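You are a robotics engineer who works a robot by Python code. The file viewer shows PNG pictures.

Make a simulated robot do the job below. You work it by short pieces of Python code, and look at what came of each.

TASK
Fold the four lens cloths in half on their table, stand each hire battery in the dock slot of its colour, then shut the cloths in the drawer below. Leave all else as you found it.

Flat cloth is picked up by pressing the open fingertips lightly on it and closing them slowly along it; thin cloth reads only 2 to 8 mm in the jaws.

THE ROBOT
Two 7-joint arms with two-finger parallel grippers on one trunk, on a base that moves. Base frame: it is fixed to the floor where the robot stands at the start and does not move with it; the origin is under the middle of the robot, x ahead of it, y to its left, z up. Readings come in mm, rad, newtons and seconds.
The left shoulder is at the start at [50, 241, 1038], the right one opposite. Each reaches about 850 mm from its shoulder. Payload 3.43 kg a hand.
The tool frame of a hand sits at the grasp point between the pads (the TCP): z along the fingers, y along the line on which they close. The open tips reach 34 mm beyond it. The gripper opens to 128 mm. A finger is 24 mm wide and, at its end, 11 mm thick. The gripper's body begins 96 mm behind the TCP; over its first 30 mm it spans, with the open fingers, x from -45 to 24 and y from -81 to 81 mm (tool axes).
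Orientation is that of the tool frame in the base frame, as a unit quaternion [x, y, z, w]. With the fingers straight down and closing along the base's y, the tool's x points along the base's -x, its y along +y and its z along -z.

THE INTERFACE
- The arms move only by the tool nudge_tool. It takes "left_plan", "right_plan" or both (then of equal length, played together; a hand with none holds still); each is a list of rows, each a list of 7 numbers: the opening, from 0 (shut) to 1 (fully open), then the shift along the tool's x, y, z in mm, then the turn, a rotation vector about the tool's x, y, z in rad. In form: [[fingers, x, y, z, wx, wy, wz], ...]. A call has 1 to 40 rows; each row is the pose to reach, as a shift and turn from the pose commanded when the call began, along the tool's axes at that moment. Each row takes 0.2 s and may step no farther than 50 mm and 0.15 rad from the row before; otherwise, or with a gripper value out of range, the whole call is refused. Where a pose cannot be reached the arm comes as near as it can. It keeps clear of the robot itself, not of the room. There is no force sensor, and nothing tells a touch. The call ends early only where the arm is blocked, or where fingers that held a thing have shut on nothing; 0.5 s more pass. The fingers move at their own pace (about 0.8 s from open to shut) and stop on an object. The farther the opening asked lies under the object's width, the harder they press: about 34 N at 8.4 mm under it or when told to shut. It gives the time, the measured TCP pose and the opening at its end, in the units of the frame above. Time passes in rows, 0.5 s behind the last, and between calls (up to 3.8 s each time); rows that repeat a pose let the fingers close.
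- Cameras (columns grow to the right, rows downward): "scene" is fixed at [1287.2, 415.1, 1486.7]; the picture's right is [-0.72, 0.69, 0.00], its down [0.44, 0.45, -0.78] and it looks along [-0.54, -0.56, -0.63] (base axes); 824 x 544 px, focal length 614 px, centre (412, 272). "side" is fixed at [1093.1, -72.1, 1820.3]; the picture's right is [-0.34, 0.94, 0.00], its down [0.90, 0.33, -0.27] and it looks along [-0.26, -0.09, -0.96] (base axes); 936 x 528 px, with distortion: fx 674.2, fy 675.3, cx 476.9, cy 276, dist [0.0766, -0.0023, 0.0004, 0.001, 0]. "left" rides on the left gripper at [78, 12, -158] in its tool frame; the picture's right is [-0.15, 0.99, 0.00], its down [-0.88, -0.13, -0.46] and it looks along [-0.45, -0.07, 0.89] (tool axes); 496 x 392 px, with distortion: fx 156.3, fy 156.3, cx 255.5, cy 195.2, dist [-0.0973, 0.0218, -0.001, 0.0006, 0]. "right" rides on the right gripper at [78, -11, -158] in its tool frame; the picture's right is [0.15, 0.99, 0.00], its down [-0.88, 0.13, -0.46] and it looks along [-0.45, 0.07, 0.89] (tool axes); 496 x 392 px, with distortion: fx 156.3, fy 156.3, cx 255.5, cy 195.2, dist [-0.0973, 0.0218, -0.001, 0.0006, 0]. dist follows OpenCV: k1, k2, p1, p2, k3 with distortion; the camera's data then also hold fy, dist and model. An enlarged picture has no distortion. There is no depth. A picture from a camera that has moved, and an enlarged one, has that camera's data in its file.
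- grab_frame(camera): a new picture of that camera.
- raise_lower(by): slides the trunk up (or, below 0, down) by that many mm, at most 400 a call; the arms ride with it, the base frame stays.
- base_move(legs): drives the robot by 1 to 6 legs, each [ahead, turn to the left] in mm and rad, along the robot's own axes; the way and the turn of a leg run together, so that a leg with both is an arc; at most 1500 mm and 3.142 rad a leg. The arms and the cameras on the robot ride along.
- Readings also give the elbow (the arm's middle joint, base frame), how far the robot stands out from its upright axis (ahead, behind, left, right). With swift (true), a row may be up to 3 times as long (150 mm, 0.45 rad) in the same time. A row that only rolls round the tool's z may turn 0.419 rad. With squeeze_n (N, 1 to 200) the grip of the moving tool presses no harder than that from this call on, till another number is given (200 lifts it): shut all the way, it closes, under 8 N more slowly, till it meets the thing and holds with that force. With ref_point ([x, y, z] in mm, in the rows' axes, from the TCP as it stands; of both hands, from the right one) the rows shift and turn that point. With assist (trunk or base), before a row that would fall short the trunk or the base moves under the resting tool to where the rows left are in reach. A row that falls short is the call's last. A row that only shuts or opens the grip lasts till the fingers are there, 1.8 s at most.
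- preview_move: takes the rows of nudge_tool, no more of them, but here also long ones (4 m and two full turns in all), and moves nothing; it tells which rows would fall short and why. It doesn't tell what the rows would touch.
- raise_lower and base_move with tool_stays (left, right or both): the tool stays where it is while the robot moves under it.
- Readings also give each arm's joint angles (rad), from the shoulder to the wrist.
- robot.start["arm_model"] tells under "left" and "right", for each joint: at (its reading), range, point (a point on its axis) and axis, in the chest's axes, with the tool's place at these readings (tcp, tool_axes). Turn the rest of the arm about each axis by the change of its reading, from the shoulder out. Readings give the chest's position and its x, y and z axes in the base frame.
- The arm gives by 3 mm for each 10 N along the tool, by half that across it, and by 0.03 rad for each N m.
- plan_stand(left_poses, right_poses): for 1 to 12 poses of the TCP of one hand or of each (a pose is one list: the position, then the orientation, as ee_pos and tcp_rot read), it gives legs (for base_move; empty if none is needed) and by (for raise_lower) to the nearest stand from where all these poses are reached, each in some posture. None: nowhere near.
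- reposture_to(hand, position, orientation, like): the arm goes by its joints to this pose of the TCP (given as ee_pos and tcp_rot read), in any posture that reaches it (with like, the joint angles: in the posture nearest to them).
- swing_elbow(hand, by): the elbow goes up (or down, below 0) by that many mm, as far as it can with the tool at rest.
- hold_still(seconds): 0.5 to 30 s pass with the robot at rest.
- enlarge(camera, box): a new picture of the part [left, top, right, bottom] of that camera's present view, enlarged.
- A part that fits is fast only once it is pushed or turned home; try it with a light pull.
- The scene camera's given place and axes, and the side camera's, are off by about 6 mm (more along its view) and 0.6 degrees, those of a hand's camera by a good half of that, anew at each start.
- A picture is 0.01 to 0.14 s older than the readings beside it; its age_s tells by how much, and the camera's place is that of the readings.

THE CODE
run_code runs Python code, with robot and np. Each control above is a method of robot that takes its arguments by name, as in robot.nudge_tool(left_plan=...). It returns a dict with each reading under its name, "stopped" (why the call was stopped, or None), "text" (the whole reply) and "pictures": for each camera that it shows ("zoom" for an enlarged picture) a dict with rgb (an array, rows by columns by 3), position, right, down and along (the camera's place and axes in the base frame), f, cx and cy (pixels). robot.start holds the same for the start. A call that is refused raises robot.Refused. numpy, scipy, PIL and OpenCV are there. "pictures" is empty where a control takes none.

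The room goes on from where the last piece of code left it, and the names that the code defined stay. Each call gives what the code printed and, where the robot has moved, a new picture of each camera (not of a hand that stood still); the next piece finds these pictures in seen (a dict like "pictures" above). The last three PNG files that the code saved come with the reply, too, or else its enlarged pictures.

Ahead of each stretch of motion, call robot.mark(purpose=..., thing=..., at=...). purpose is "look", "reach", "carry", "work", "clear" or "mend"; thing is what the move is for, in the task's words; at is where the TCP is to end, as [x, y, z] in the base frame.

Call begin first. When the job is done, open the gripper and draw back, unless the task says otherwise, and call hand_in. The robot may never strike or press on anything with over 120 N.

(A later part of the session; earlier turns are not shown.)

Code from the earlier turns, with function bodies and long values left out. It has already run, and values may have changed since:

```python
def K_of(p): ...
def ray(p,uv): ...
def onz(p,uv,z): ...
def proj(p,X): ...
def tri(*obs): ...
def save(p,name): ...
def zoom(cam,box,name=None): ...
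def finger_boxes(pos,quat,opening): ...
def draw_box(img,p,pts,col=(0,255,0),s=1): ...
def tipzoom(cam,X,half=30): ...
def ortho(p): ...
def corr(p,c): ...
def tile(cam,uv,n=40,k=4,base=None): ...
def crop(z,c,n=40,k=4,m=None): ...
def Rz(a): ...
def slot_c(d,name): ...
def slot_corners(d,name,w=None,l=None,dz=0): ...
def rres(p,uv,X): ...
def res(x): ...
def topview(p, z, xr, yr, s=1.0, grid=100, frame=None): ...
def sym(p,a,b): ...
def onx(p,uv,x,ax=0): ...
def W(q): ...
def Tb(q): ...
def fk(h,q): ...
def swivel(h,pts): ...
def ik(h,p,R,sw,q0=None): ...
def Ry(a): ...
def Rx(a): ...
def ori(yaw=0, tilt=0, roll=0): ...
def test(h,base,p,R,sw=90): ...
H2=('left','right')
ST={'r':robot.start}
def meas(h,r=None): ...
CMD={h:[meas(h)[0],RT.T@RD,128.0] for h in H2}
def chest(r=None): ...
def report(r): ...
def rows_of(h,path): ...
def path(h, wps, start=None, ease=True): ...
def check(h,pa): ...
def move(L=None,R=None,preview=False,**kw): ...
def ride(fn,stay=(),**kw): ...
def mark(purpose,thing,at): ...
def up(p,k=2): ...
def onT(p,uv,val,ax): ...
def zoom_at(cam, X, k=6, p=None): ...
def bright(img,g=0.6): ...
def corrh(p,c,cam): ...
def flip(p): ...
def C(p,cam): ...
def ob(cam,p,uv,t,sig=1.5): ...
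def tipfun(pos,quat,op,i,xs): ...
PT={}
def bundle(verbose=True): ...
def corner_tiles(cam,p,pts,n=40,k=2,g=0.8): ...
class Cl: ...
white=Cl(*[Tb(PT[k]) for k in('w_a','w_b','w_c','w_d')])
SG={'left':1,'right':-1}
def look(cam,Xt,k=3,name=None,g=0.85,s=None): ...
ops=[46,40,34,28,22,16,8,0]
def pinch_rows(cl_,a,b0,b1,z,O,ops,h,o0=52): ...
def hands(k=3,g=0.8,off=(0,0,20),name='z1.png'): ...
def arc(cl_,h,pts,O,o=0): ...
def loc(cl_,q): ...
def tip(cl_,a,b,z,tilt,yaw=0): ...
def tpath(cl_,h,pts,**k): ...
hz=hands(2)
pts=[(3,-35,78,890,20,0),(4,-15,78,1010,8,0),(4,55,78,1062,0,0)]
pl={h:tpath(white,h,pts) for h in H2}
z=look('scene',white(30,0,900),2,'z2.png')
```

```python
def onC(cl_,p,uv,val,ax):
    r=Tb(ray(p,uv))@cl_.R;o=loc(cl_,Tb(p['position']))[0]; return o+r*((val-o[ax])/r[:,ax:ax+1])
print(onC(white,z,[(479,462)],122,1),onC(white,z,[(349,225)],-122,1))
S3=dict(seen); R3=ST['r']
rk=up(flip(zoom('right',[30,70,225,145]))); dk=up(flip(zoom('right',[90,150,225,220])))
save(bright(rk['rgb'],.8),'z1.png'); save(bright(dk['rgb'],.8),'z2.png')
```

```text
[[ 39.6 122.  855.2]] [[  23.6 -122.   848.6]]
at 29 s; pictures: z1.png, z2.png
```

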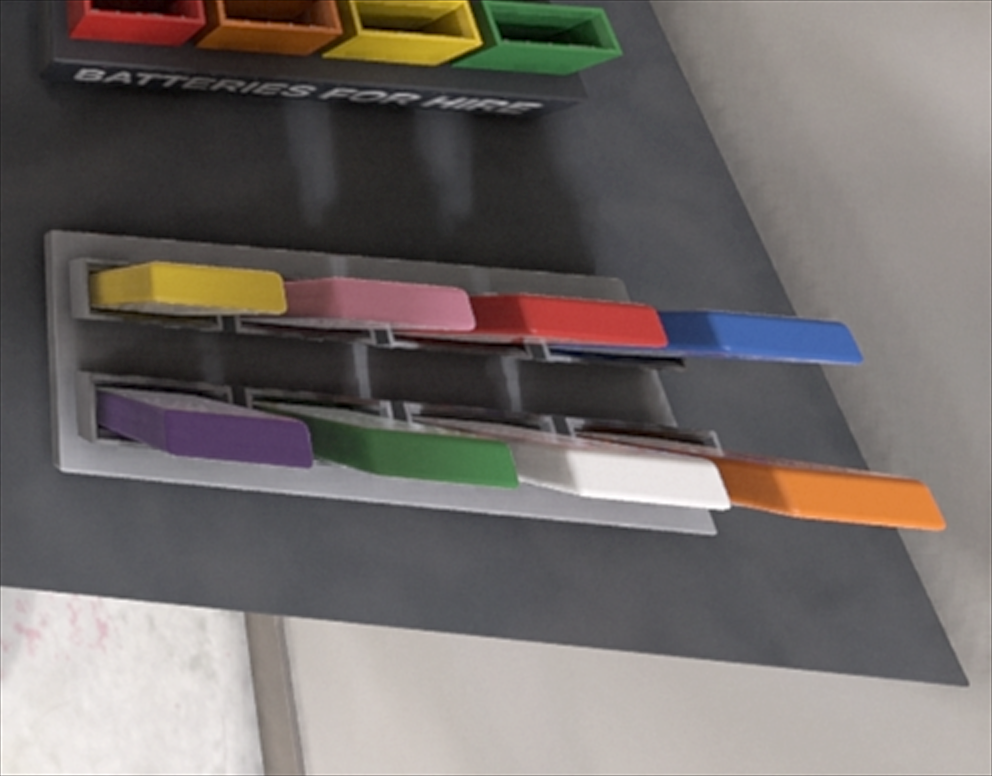

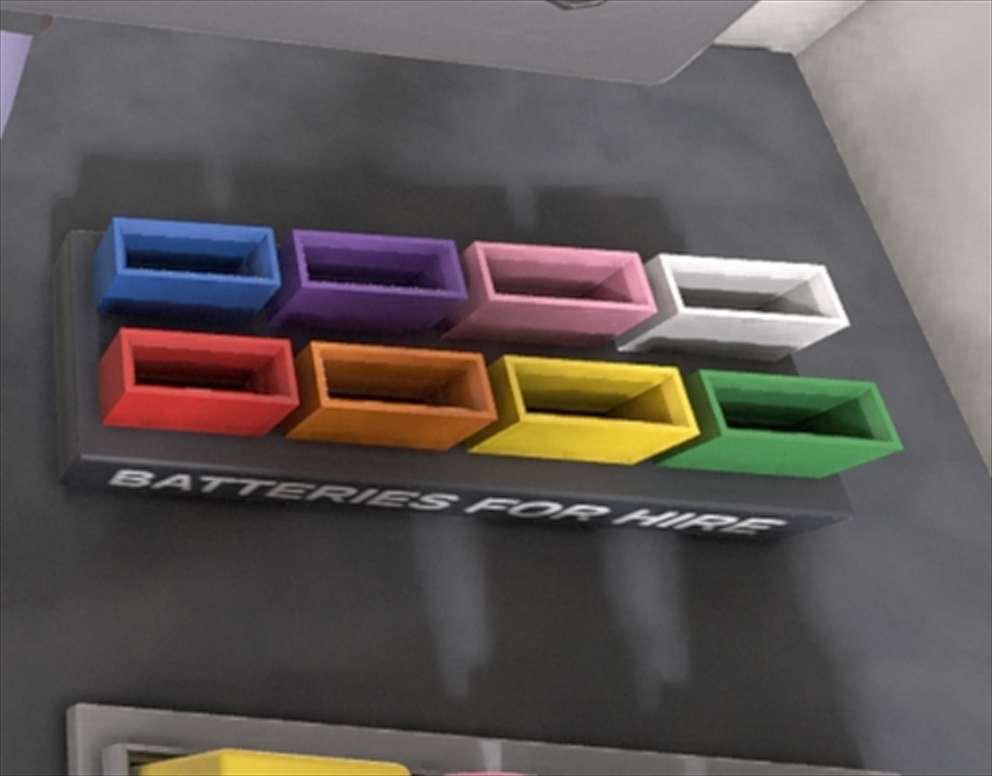

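```python
mark('work','white lens cloth',white(-78,78,926))
pts=[(2,55,78,1032,0,0),(1,40,78,1010,0,0),(6,-78,78,892,0,0)]
pl={h:tpath(white,h,pts) for h in H2}
r=move(pl['left'],pl['right'])
z=look('scene',white(-30,0,830),3,'z2.png'); zs_=look('side',white(-30,0,810),3.5,'z3.png',0.7)
```

```text
L [926.2  74.8 926. ] d [-0.5 -0.3  0. ] rot err mrad [ 6. -1.  5.] open 2.0 elbow [ 964.  373. 1192.] sw 96
R [915.  -79.  925.4] d [ 0.4  1.4 -0.6] rot err mrad [-2. -4. -1.] open 9.3 elbow [ 922. -378. 1190.] sw 96
t 30.7 chest [ 614.1   10.9 1169.1] hd -3.74 out [390.0, 280.0, 440.0, 430.0]
at 31 s; pictures: scene, right, left, side, z2.png, z3.png
```

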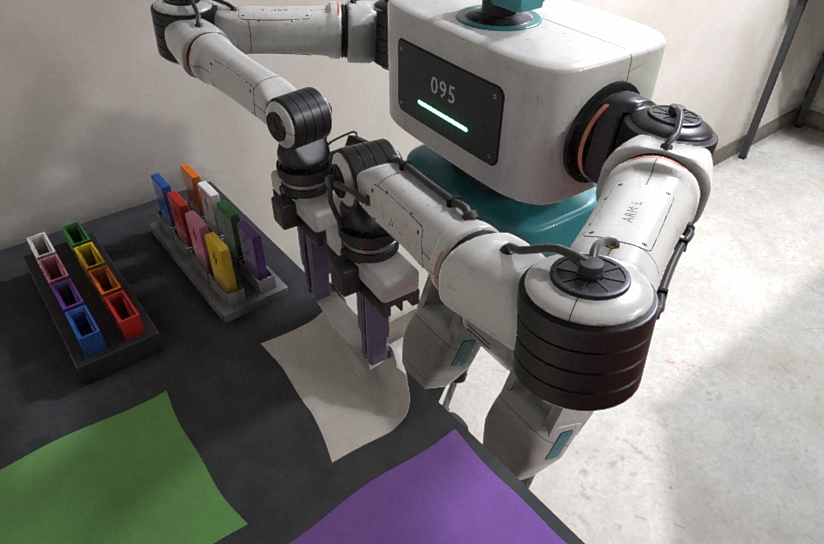

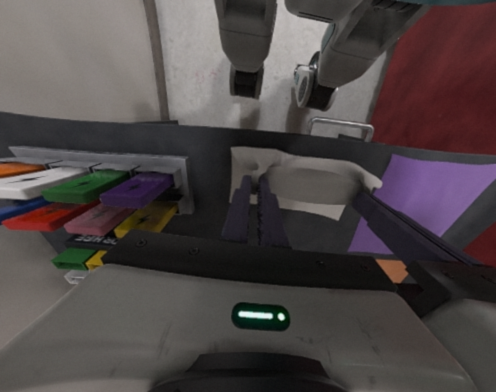

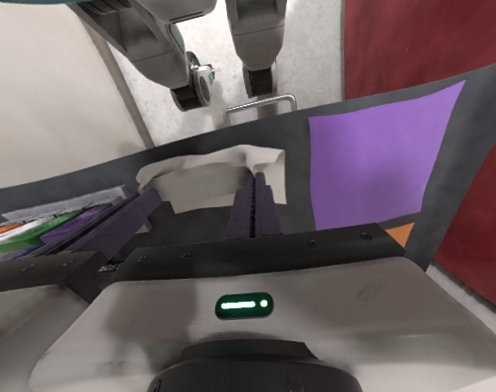

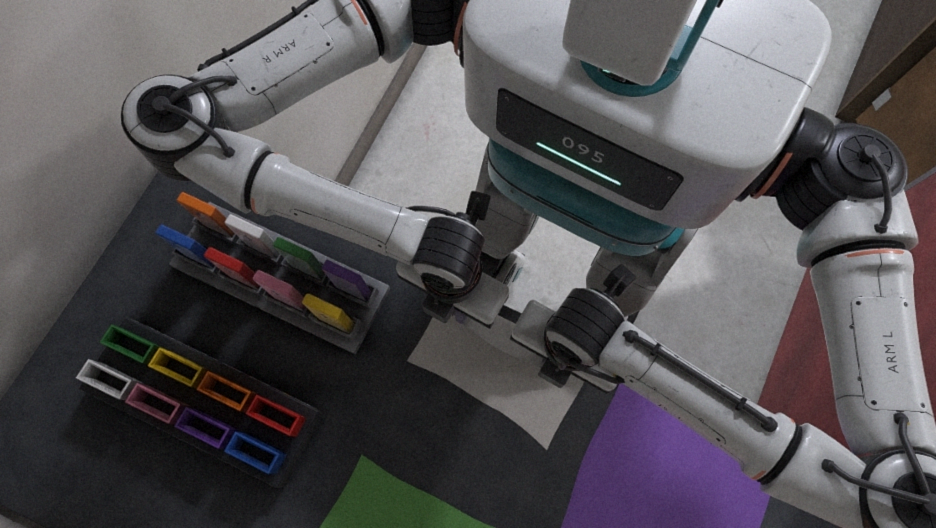

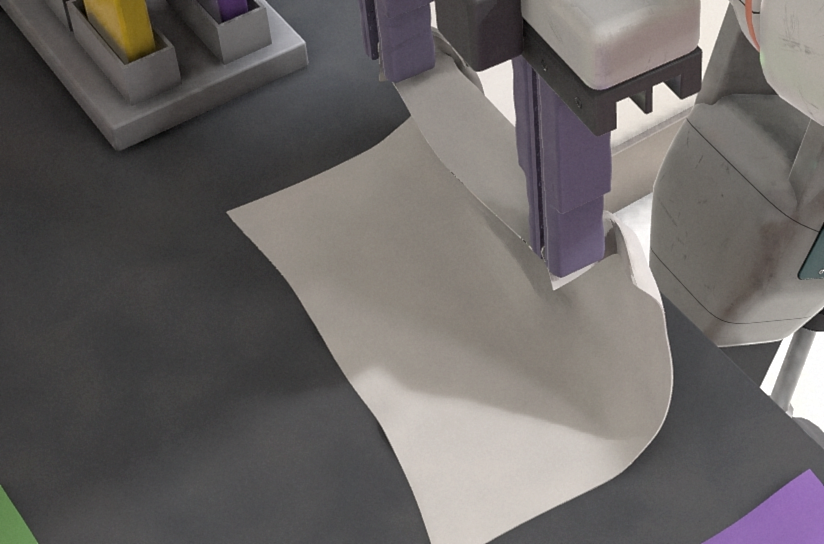

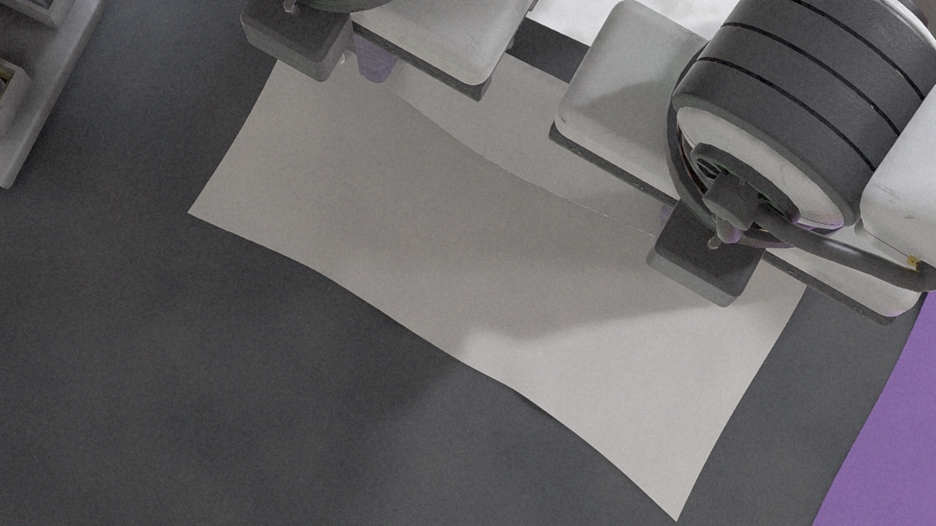

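```python
E=onC(white,zs_,[(188,212),(310,268),(430,338),(555,416),(677,522)],801.5,2); print(E)
ae=E[:,0].mean(); be=(E[0,1]+E[-1,1])/2; print(ae,be)
def tpath2(cl_,h,pts,db=0,**k):
    return path(h,[(n,*tip(cl_,a,SG[h]*b+db*w,z,t),o) for (n,a,b,z,t,o),w in zip(pts,np.linspace(0,1,len(pts)+1)[1:])],**k)
af=ae-9
pts=[(3,af-62,78,880,0,0),(2,af-24,78,848,0,0),(3,af,78,809,0,0)]
pl={h:tpath2(white,h,pts,be) for h in H2}
mark('work','white lens cloth',pl['left'][-1][0])
r=move(pl['left'],pl['right'])
z=look('scene',white(-30,0,830),3,'z2.png'); zs_=look('side',white(-30,0,810),3.5,'z3.png',0.7); hz=hands(1.8)
```

```text
[[   8.5 -116.3  801.5]
 [   3.1  -58.2  801.5]
 [   3.4    1.4  801.5]
 [   5.5   63.4  801.5]
 [  18.2  128.7  801.5]]
7.746043981865407 6.172731410541616
L [1002.9   74.7  842.6] d [-0.7 -0.6 -0.4] rot err mrad [ 8. -1.  5.] open 2.0 elbow [ 966.  366. 1149.] sw 97
R [992.4 -79.6 843. ] d [0.8 0.6 0. ] rot err mrad [-2. -4. -1.] open 9.3 elbow [ 928. -365. 1148.] sw 97
t 33.0 chest [ 614.    11.1 1167.6] hd -3.74 out [430.0, 280.0, 440.0, 420.0]
at 33 s; pictures: scene, right, left, side, z2.png, z3.png, z1.png
```

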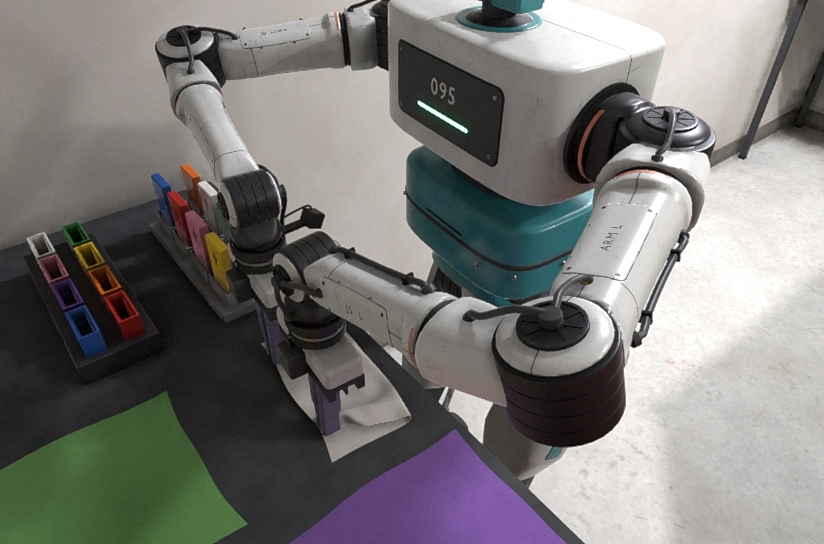

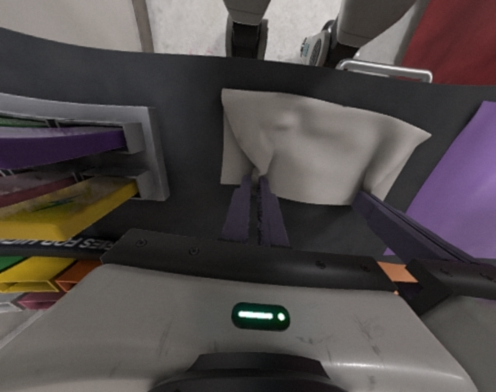

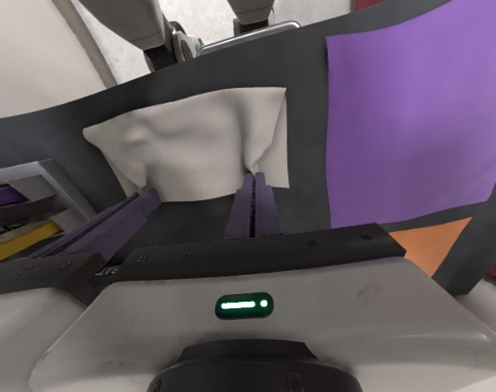

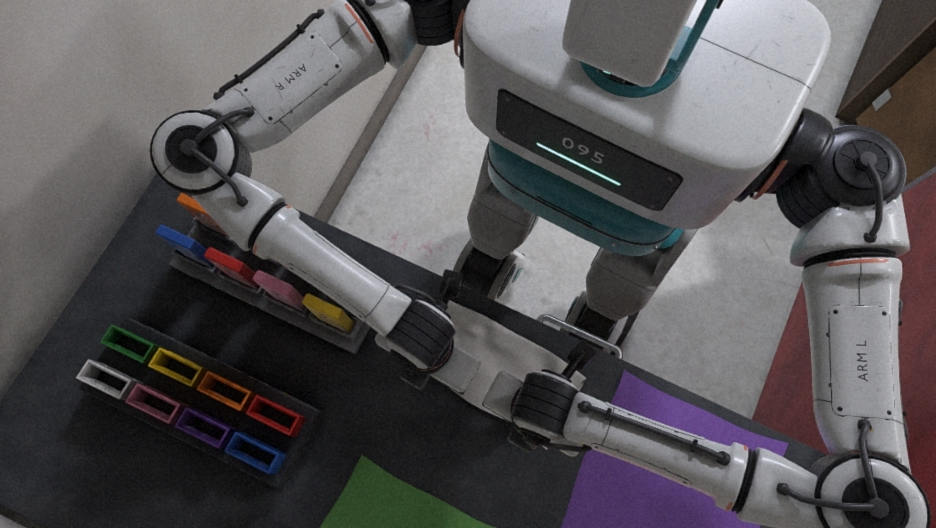

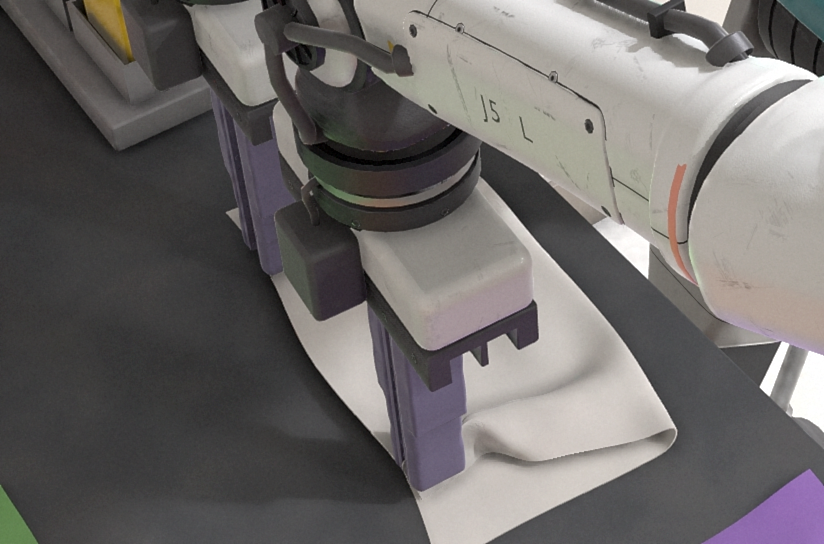

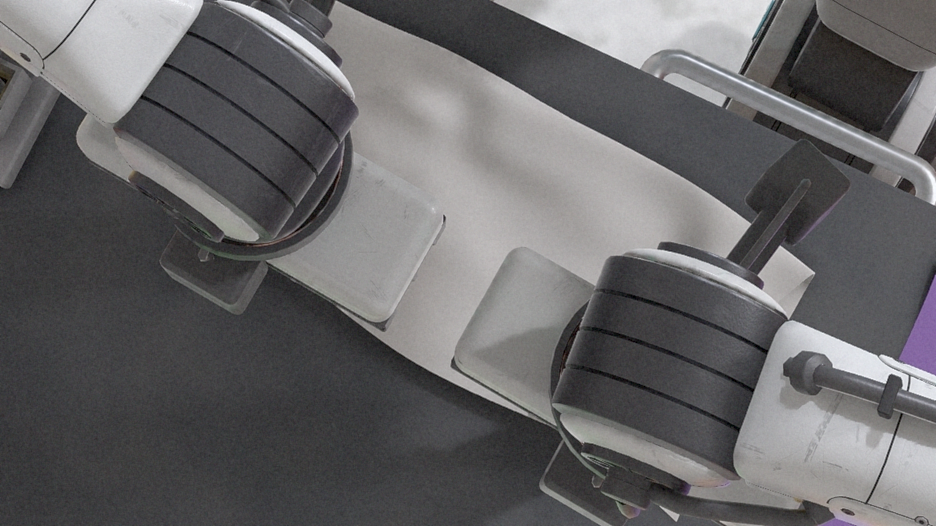

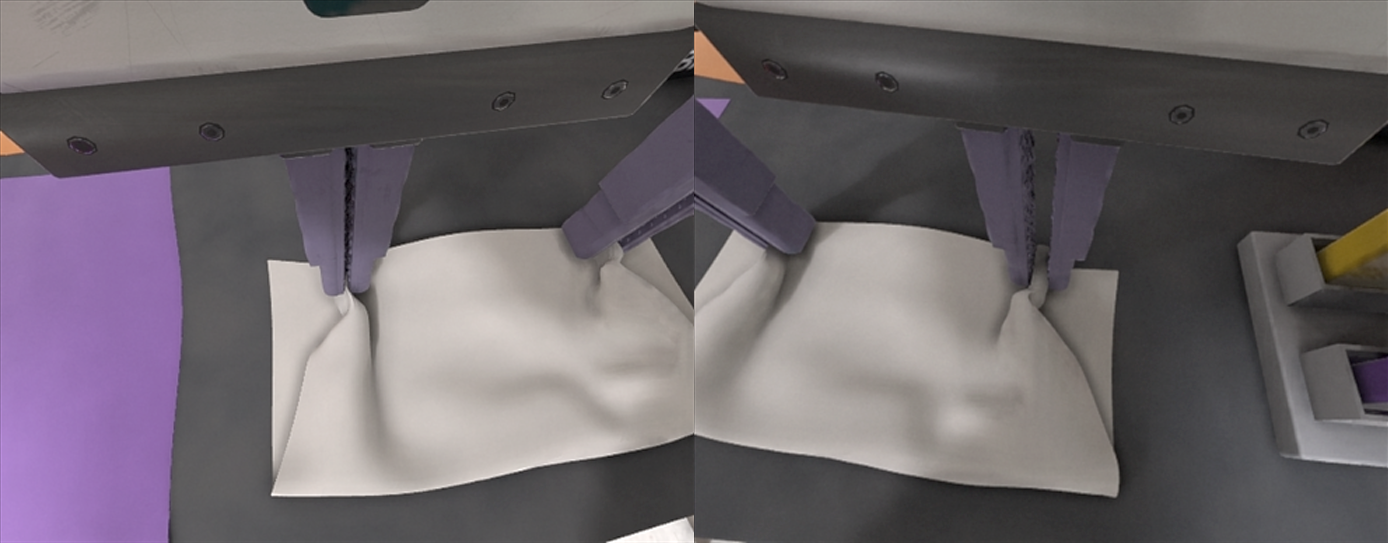

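```python
hz=hands(6,0.9,(8,0,34))
z=look('scene',white(-10,95,808),6,'z2.png',1.0)
```

```text
at 33 s; pictures: z1.png, z2.png
```

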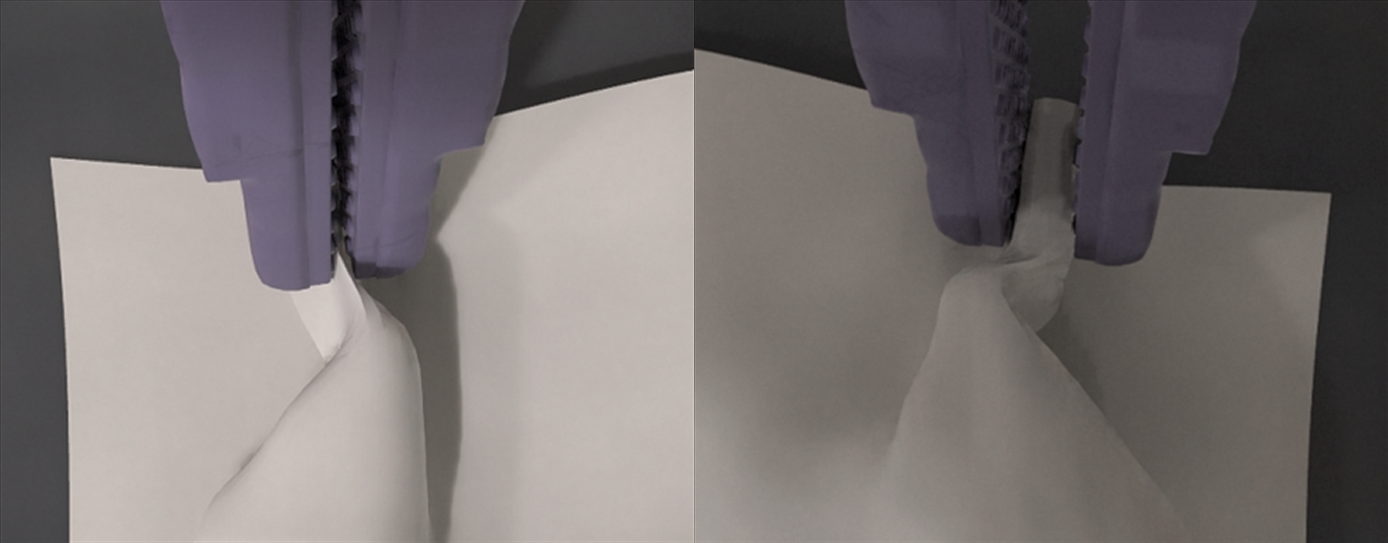

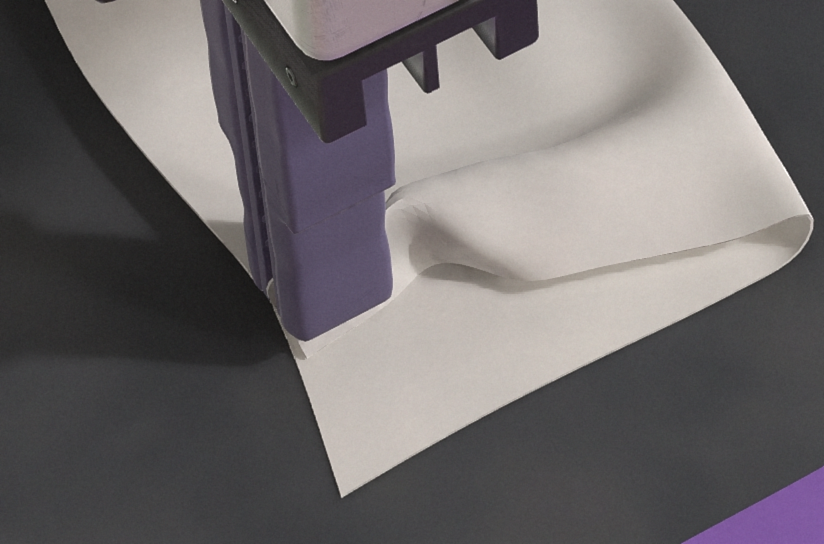

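```python
def spread_rows(cl_,h,a,db,z,t=0,b0=75,b1=100,o1=52,lift=None):
    rows=[(*tip(cl_,a,SG[h]*(b0+1)+db,z+2.5,t),0),(*tip(cl_,a,SG[h]*b0+db,z,t),0)]
    for o in(14,22,30,38,45,o1): rows.append((*tip(cl_,a,SG[h]*(b0+(b1-b0)*(o-4)/(o1-4))+db,z,t),o))
    rows.append(rows[-1])
    return rows
mark('work','white lens cloth',tip(white,af,100+be,802,0)[0])
pl={h:spread_rows(white,h,af,be,801.8) for h in H2}
r=move(pl['left'],pl['right'])
hz=hands(2.5,0.9,(8,0,34))
```

```text
L [1004.4   96.6  836.1] d [-0.9 -0.7  0.3] rot err mrad [ 6. -3.  3.] open 52.2 elbow [ 957.  385. 1147.] sw 97
R [ 990.9 -100.8  835.7] d [ 1.   1.3 -0.1] rot err mrad [0. 0. 1.] open 51.9 elbow [ 919. -383. 1146.] sw 97
t 35.0 chest [ 613.9   11.2 1167.5] hd -3.74 out [430.0, 280.0, 460.0, 440.0]
at 35 s; pictures: scene, right, left, side, z1.png
```

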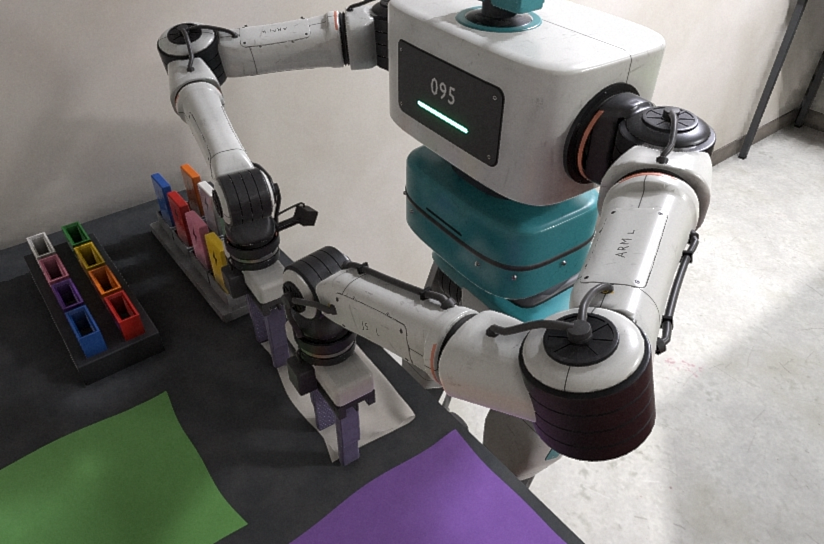

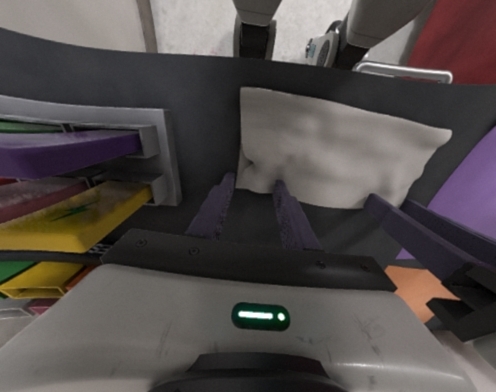

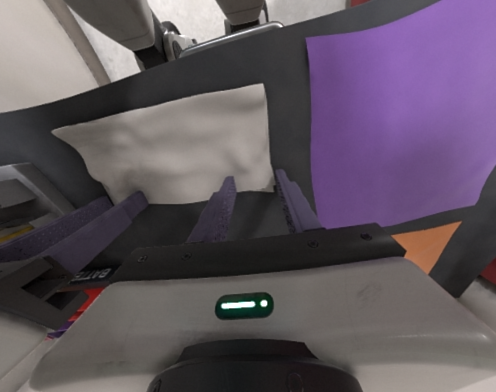

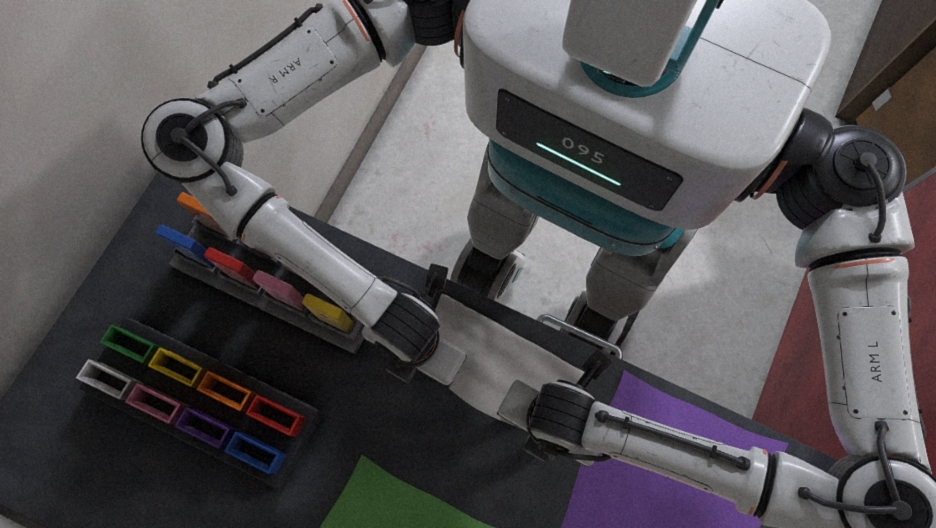

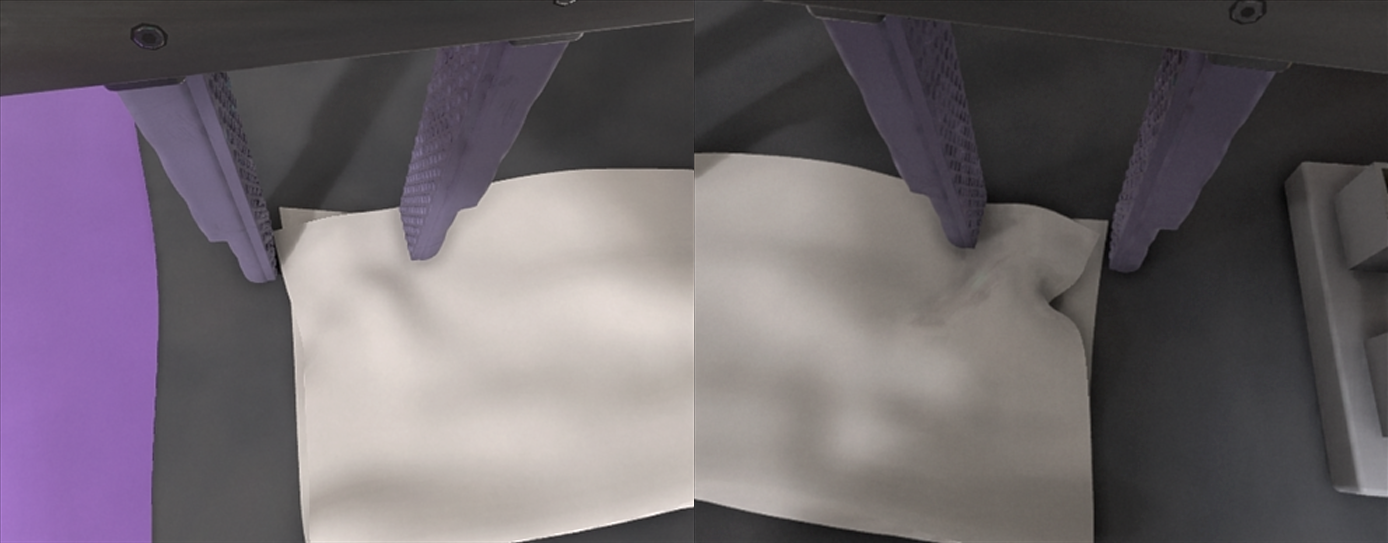

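```python
green=Cl(Tb(PT['g_a']),Tb(PT['g_b']),Tb(PT['g_c']),(1398.9,-126.3)); print(green.c,green.yaw)
ag=-112
mark('reach','green lens cloth',green(ag,91,833.6))
pl={h:path(h,[(2,CMD[h][0]+[4,0,35],None,52),(5,green(ag,SG[h]*91,862),ori(green.yaw),52),(3,green(ag,SG[h]*91,833.6),None,52)]) for h in H2}
r=move(pl['left'],pl['right'])
hz=hands(2.5,0.8,(8,0,34))
zs_=look('side',white(-50,0,810),3.2,'z3.png',0.7)
```

```text
[1273.     0.4] -0.38060277366287115
L [1161.5   90.6  835.3] d [-0.1 -1.5  1.7] rot err mrad [ 4. -2.  4.] open 52.2 elbow [ 981.  321. 1139.] sw 98
R [1161.6  -90.6  835.1] d [ 1.2 -0.7  1.5] rot err mrad [-2. -2.  8.] open 51.6 elbow [ 950. -296. 1132.] sw 96
t 37.3 chest [ 613.5   11.  1165.4] hd -3.74 out [600.0, 280.0, 400.0, 350.0]
at 37 s; pictures: scene, right, left, side, z1.png, z3.png
```

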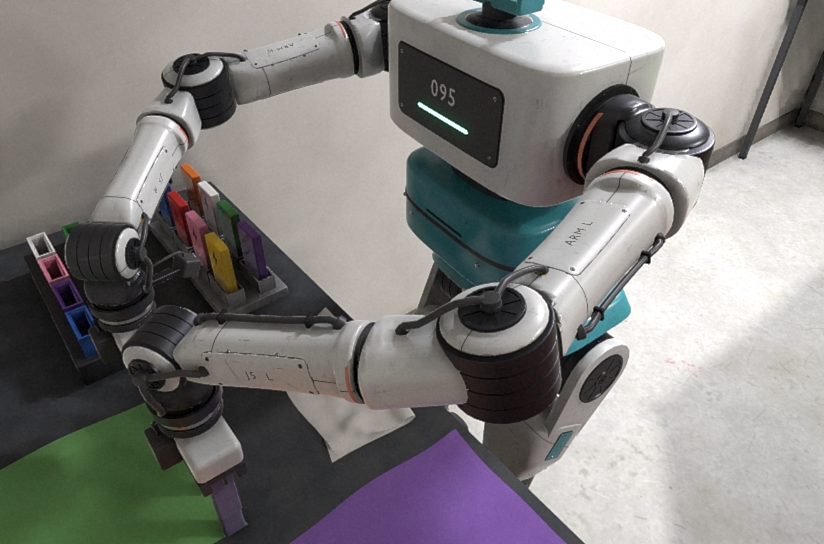

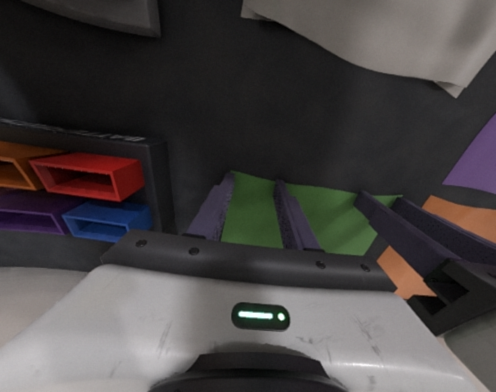

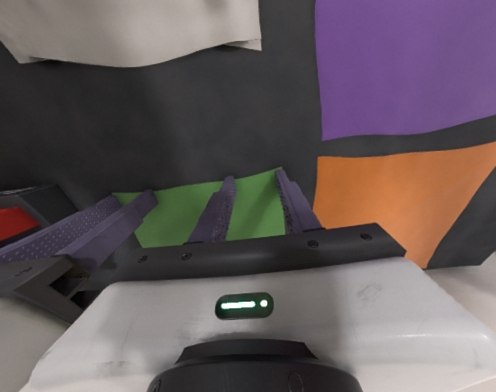

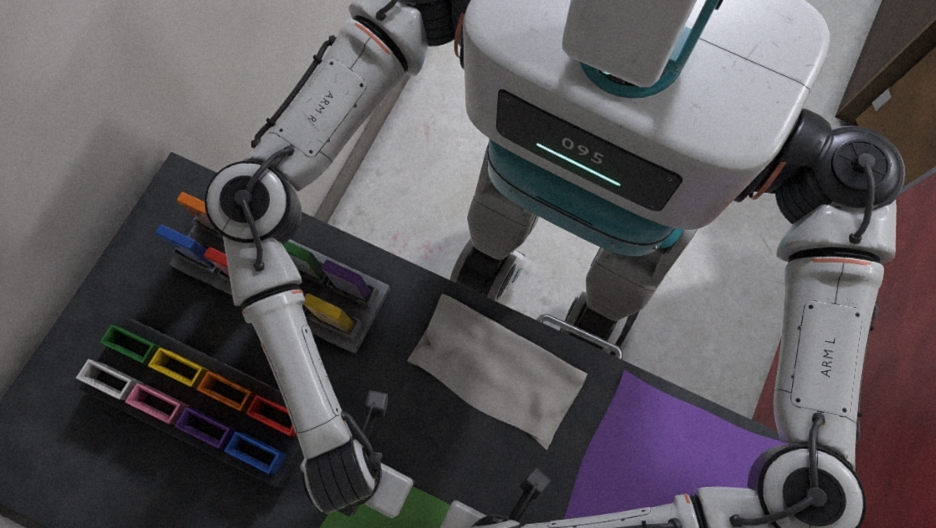

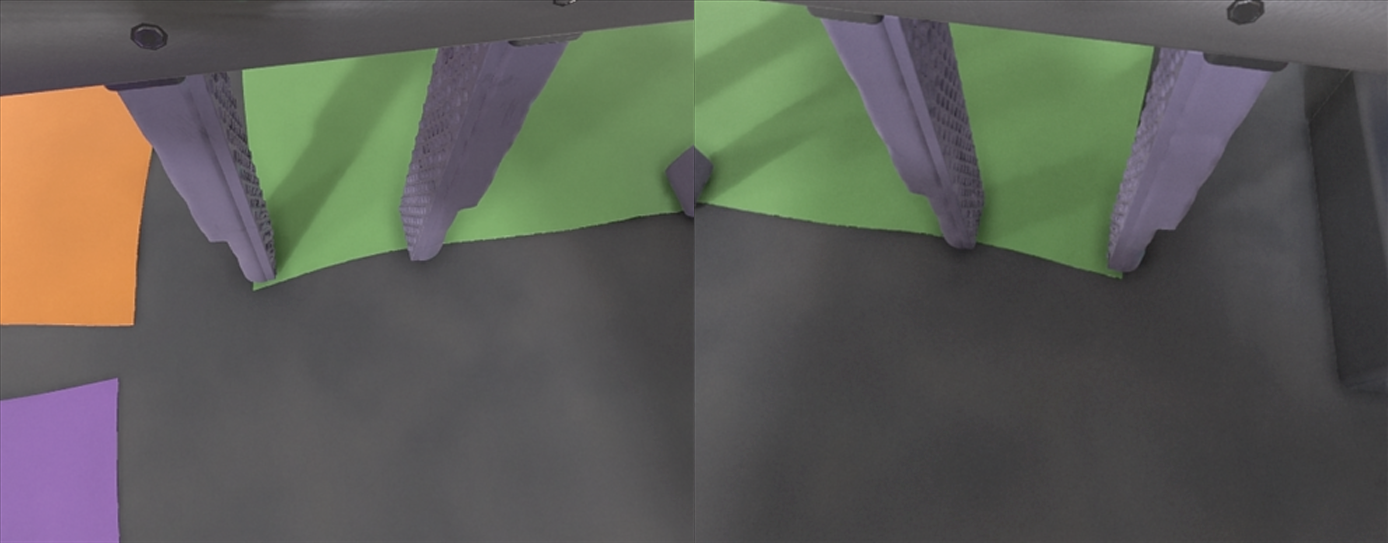

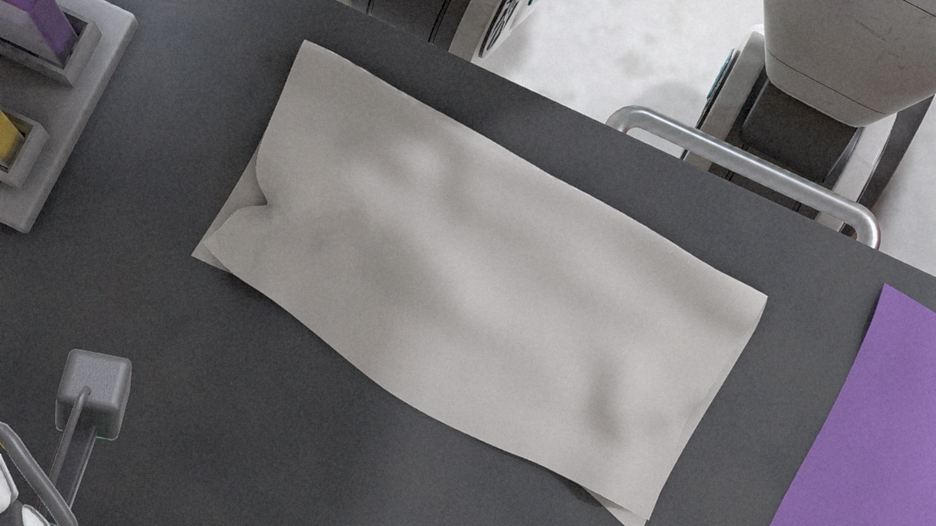

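```python
print('white',onT(zs_,[(305,40),(767,296),(191,256),(400,398),(643,524)],803,2))
mark('work','green lens cloth',green(ag,78,834))
pl={h:pinch_rows(green,ag,91,78,833.6,ori(green.yaw),ops,h) for h in H2}
for h in H2: pl[h].append(pl[h][-1])
r=move(pl['left'],pl['right'])
class Fr(Cl):
    def __init__(s,u,v,yaw): s.c=np.array([u,v],float); s.yaw=yaw; s.R=Rz(np.radians(yaw))
G=Fr(0,0,0)
if min(r['left_opening'],r['right_opening'])>1.2:
    pts=[(3,1148,78,865,0,0),(4,1085,78,985,0,0),(4,1003,78,1052,0,0)]
    pl={h:tpath(G,h,pts) for h in H2}
    mark('work','green lens cloth',pl['left'][-1][0])
    r=move(pl['left'],pl['right'])
    z=look('scene',G(1030,0,900),2,'z2.png')
```

```text
white [[ 881.2 -122.6  803. ]
 [ 899.9  128.2  803. ]
 [ 998.7 -124.9  803. ]
 [1016.2   -7.4  803. ]
 [1020.   117.3  803. ]]
L [1161.4   78.6  835.2] d [-0.1 -0.5  1.6] rot err mrad [ 2. -2.  2.] open 9.0 elbow [ 983.  312. 1138.] sw 97
R [1162.   -78.7  835.1] d [ 1.5 -1.8  1.5] rot err mrad [ 6.  2. 10.] open 2.0 elbow [ 953. -283. 1131.] sw 96
t 40.0 chest [ 613.5   11.  1165.2] hd -3.74 out [600.0, 280.0, 390.0, 340.0]
L [1003.6   78.9 1085.9] d [ 0.6  0.9 -0.1] rot err mrad [4. 2. 6.] open 8.7 elbow [ 947.  370. 1270.] sw 96
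R [1003.7  -77.6 1085.2] d [ 0.7  0.4 -0.8] rot err mrad [6. 4. 6.] open 2.0 elbow [ 914. -359. 1267.] sw 96
t 42.8 chest [ 614.2   11.  1167.9] hd -3.74 out [440.0, 280.0, 440.0, 400.0]
at 44 s; pictures: scene, right, left, side, z2.png
```

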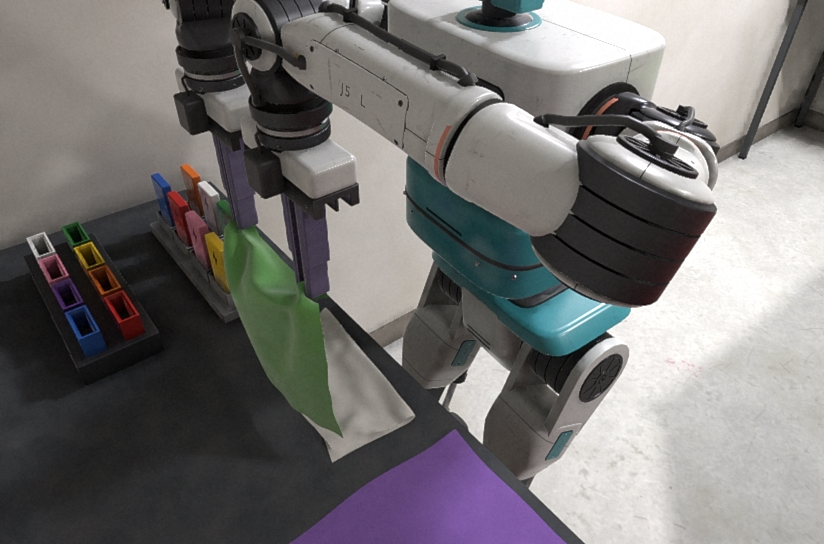

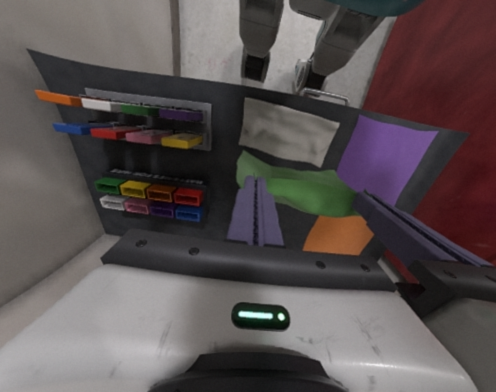

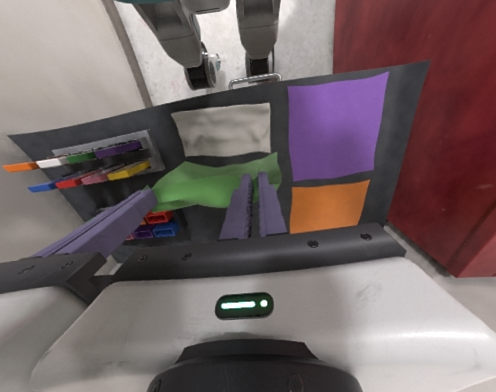

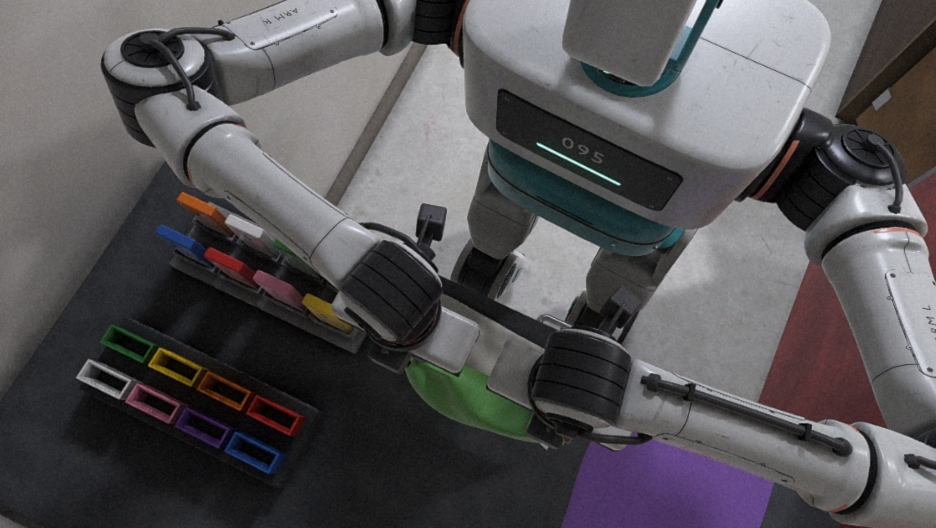

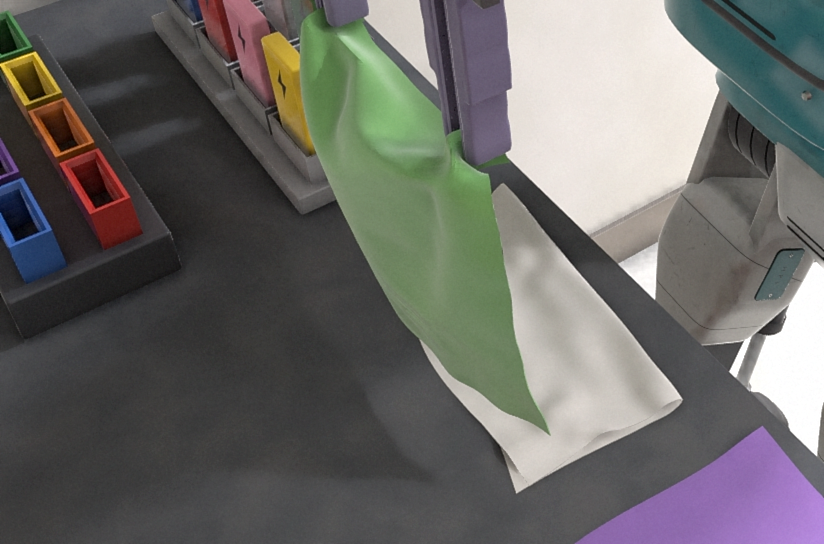

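```python
print(onC(G,z,[(549,435)],122,1),onC(G,z,[(421,340)],0,1), onT(z,[(516,493)],801.5,2))
S4=dict(seen); R4=ST['r']
rk4=up(flip(zoom('right',[30,80,220,155]))); dk4=up(flip(zoom('right',[85,160,220,228])))
pts=[(2,1012,78,1028,0,0),(1,1026,78,1008,0,0),(6,1136,78,892,0,0)]
pl={h:tpath(G,h,pts) for h in H2}
mark('work','green lens cloth',pl['left'][-1][0])
r=move(pl['left'],pl['right'])
zs_=look('side',G(1060,0,810),3,'z3.png',0.7)
```

```text
[[1001.5  122.   844.4]] [[1023.4    0.   836.6]] [1026.7  118.   801.5]
L [1136.5   77.3  925.4] d [ 0.5 -0.7 -0.6] rot err mrad [4. 2. 0.] open 8.7 elbow [ 978.  332. 1187.] sw 97
R [1137.   -78.1  924.6] d [ 1.  -0.1 -1.4] rot err mrad [-0. -2.  4.] open 2.0 elbow [ 949. -311. 1182.] sw 96
t 47.1 chest [ 614.1   10.9 1168.1] hd -3.74 out [570.0, 280.0, 410.0, 360.0]
at 47 s; pictures: scene, right, left, side, z3.png
```

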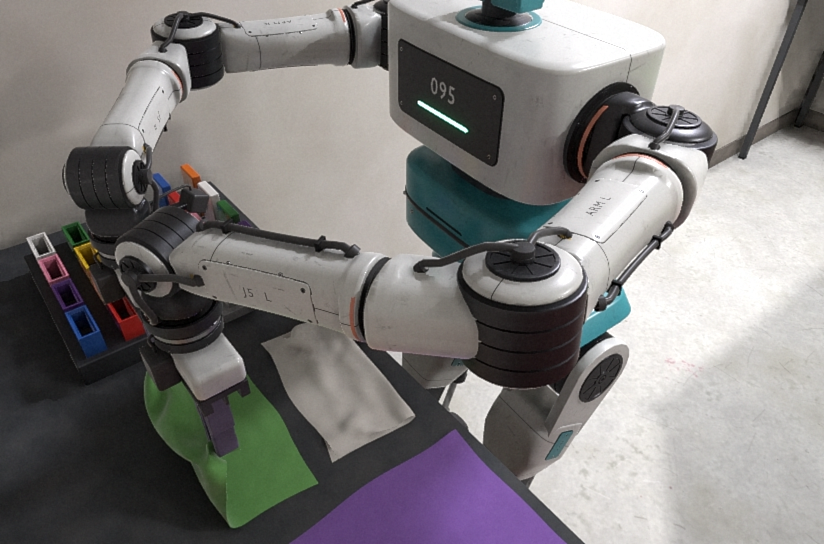

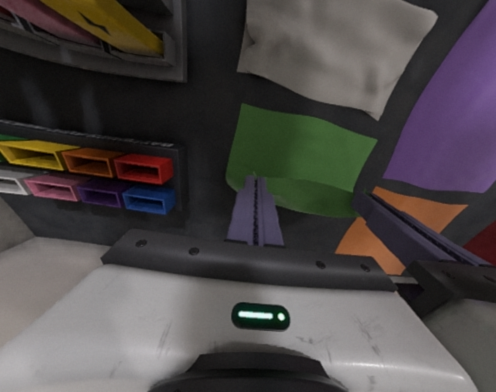

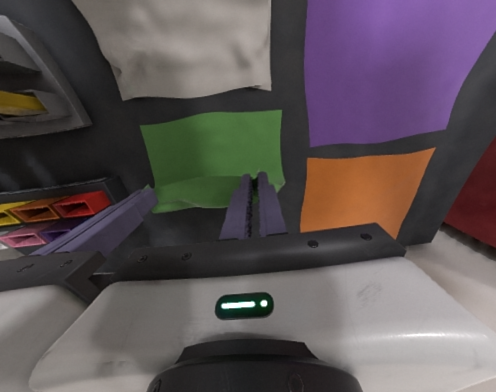

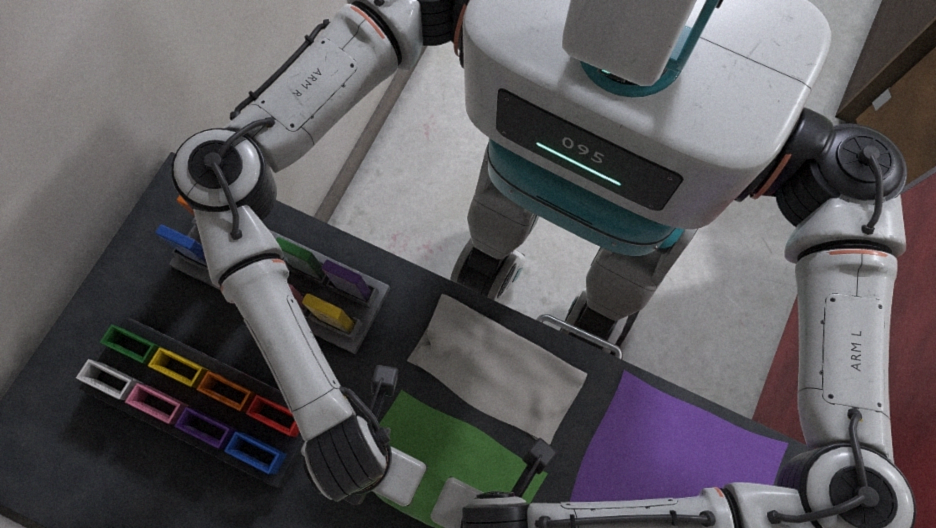

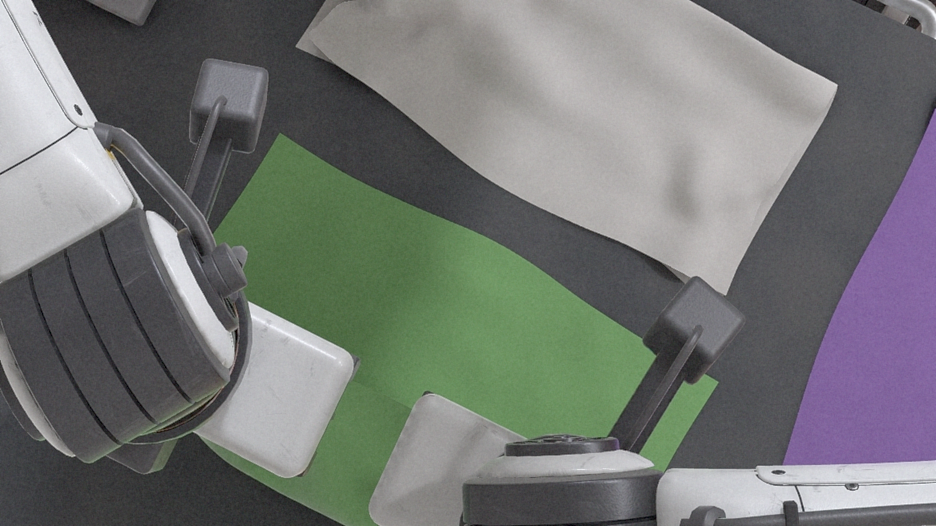

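```python
E=onC(G,zs_,[(279,133),(380,191),(490,238),(600,311),(719,381)],801.5,2); print(E)
yw=-np.degrees(np.polyfit(E[:,1],E[:,0],1)[0]); 
G2=Fr(E[:,0].mean(),(E[0,1]+E[-1,1])/2,yw); print(G2.c,yw)
af=13
pts=[(3,af+62,78,880,0,0),(2,af+24,78,848,0,0),(3,af,77,809,0,0)]
pl={h:tpath(G2,h,pts) for h in H2}
mark('work','green lens cloth',pl['left'][-1][0])
r=move(pl['left'],pl['right'])
hz=hands(2,0.8); z=look('scene',G2(60,60,810),4,'z2.png',0.8)
```

```text
[[1040.1 -113.1  801.5]
 [1044.1  -55.2  801.5]
 [1041.4    3.6  801.5]
 [1049.9   66.8  801.5]
 [1055.1  132.1  801.5]]
[1046.2    9.5] -3.3777901959239474
L [1063.6   84.9  842.4] d [-0.  -0.7 -0.6] rot err mrad [ 6. -0. -1.] open 8.7 elbow [ 968.  362. 1151.] sw 97
R [1055.3  -68.3  842.3] d [ 0.7 -0.2 -0.7] rot err mrad [ 2.  6. -1.] open 2.0 elbow [ 940. -337. 1147.] sw 97
t 49.2 chest [ 614.2   10.9 1171.3] hd -3.74 out [490.0, 280.0, 440.0, 390.0]
at 49 s; pictures: scene, right, left, side, z1.png, z2.png
```

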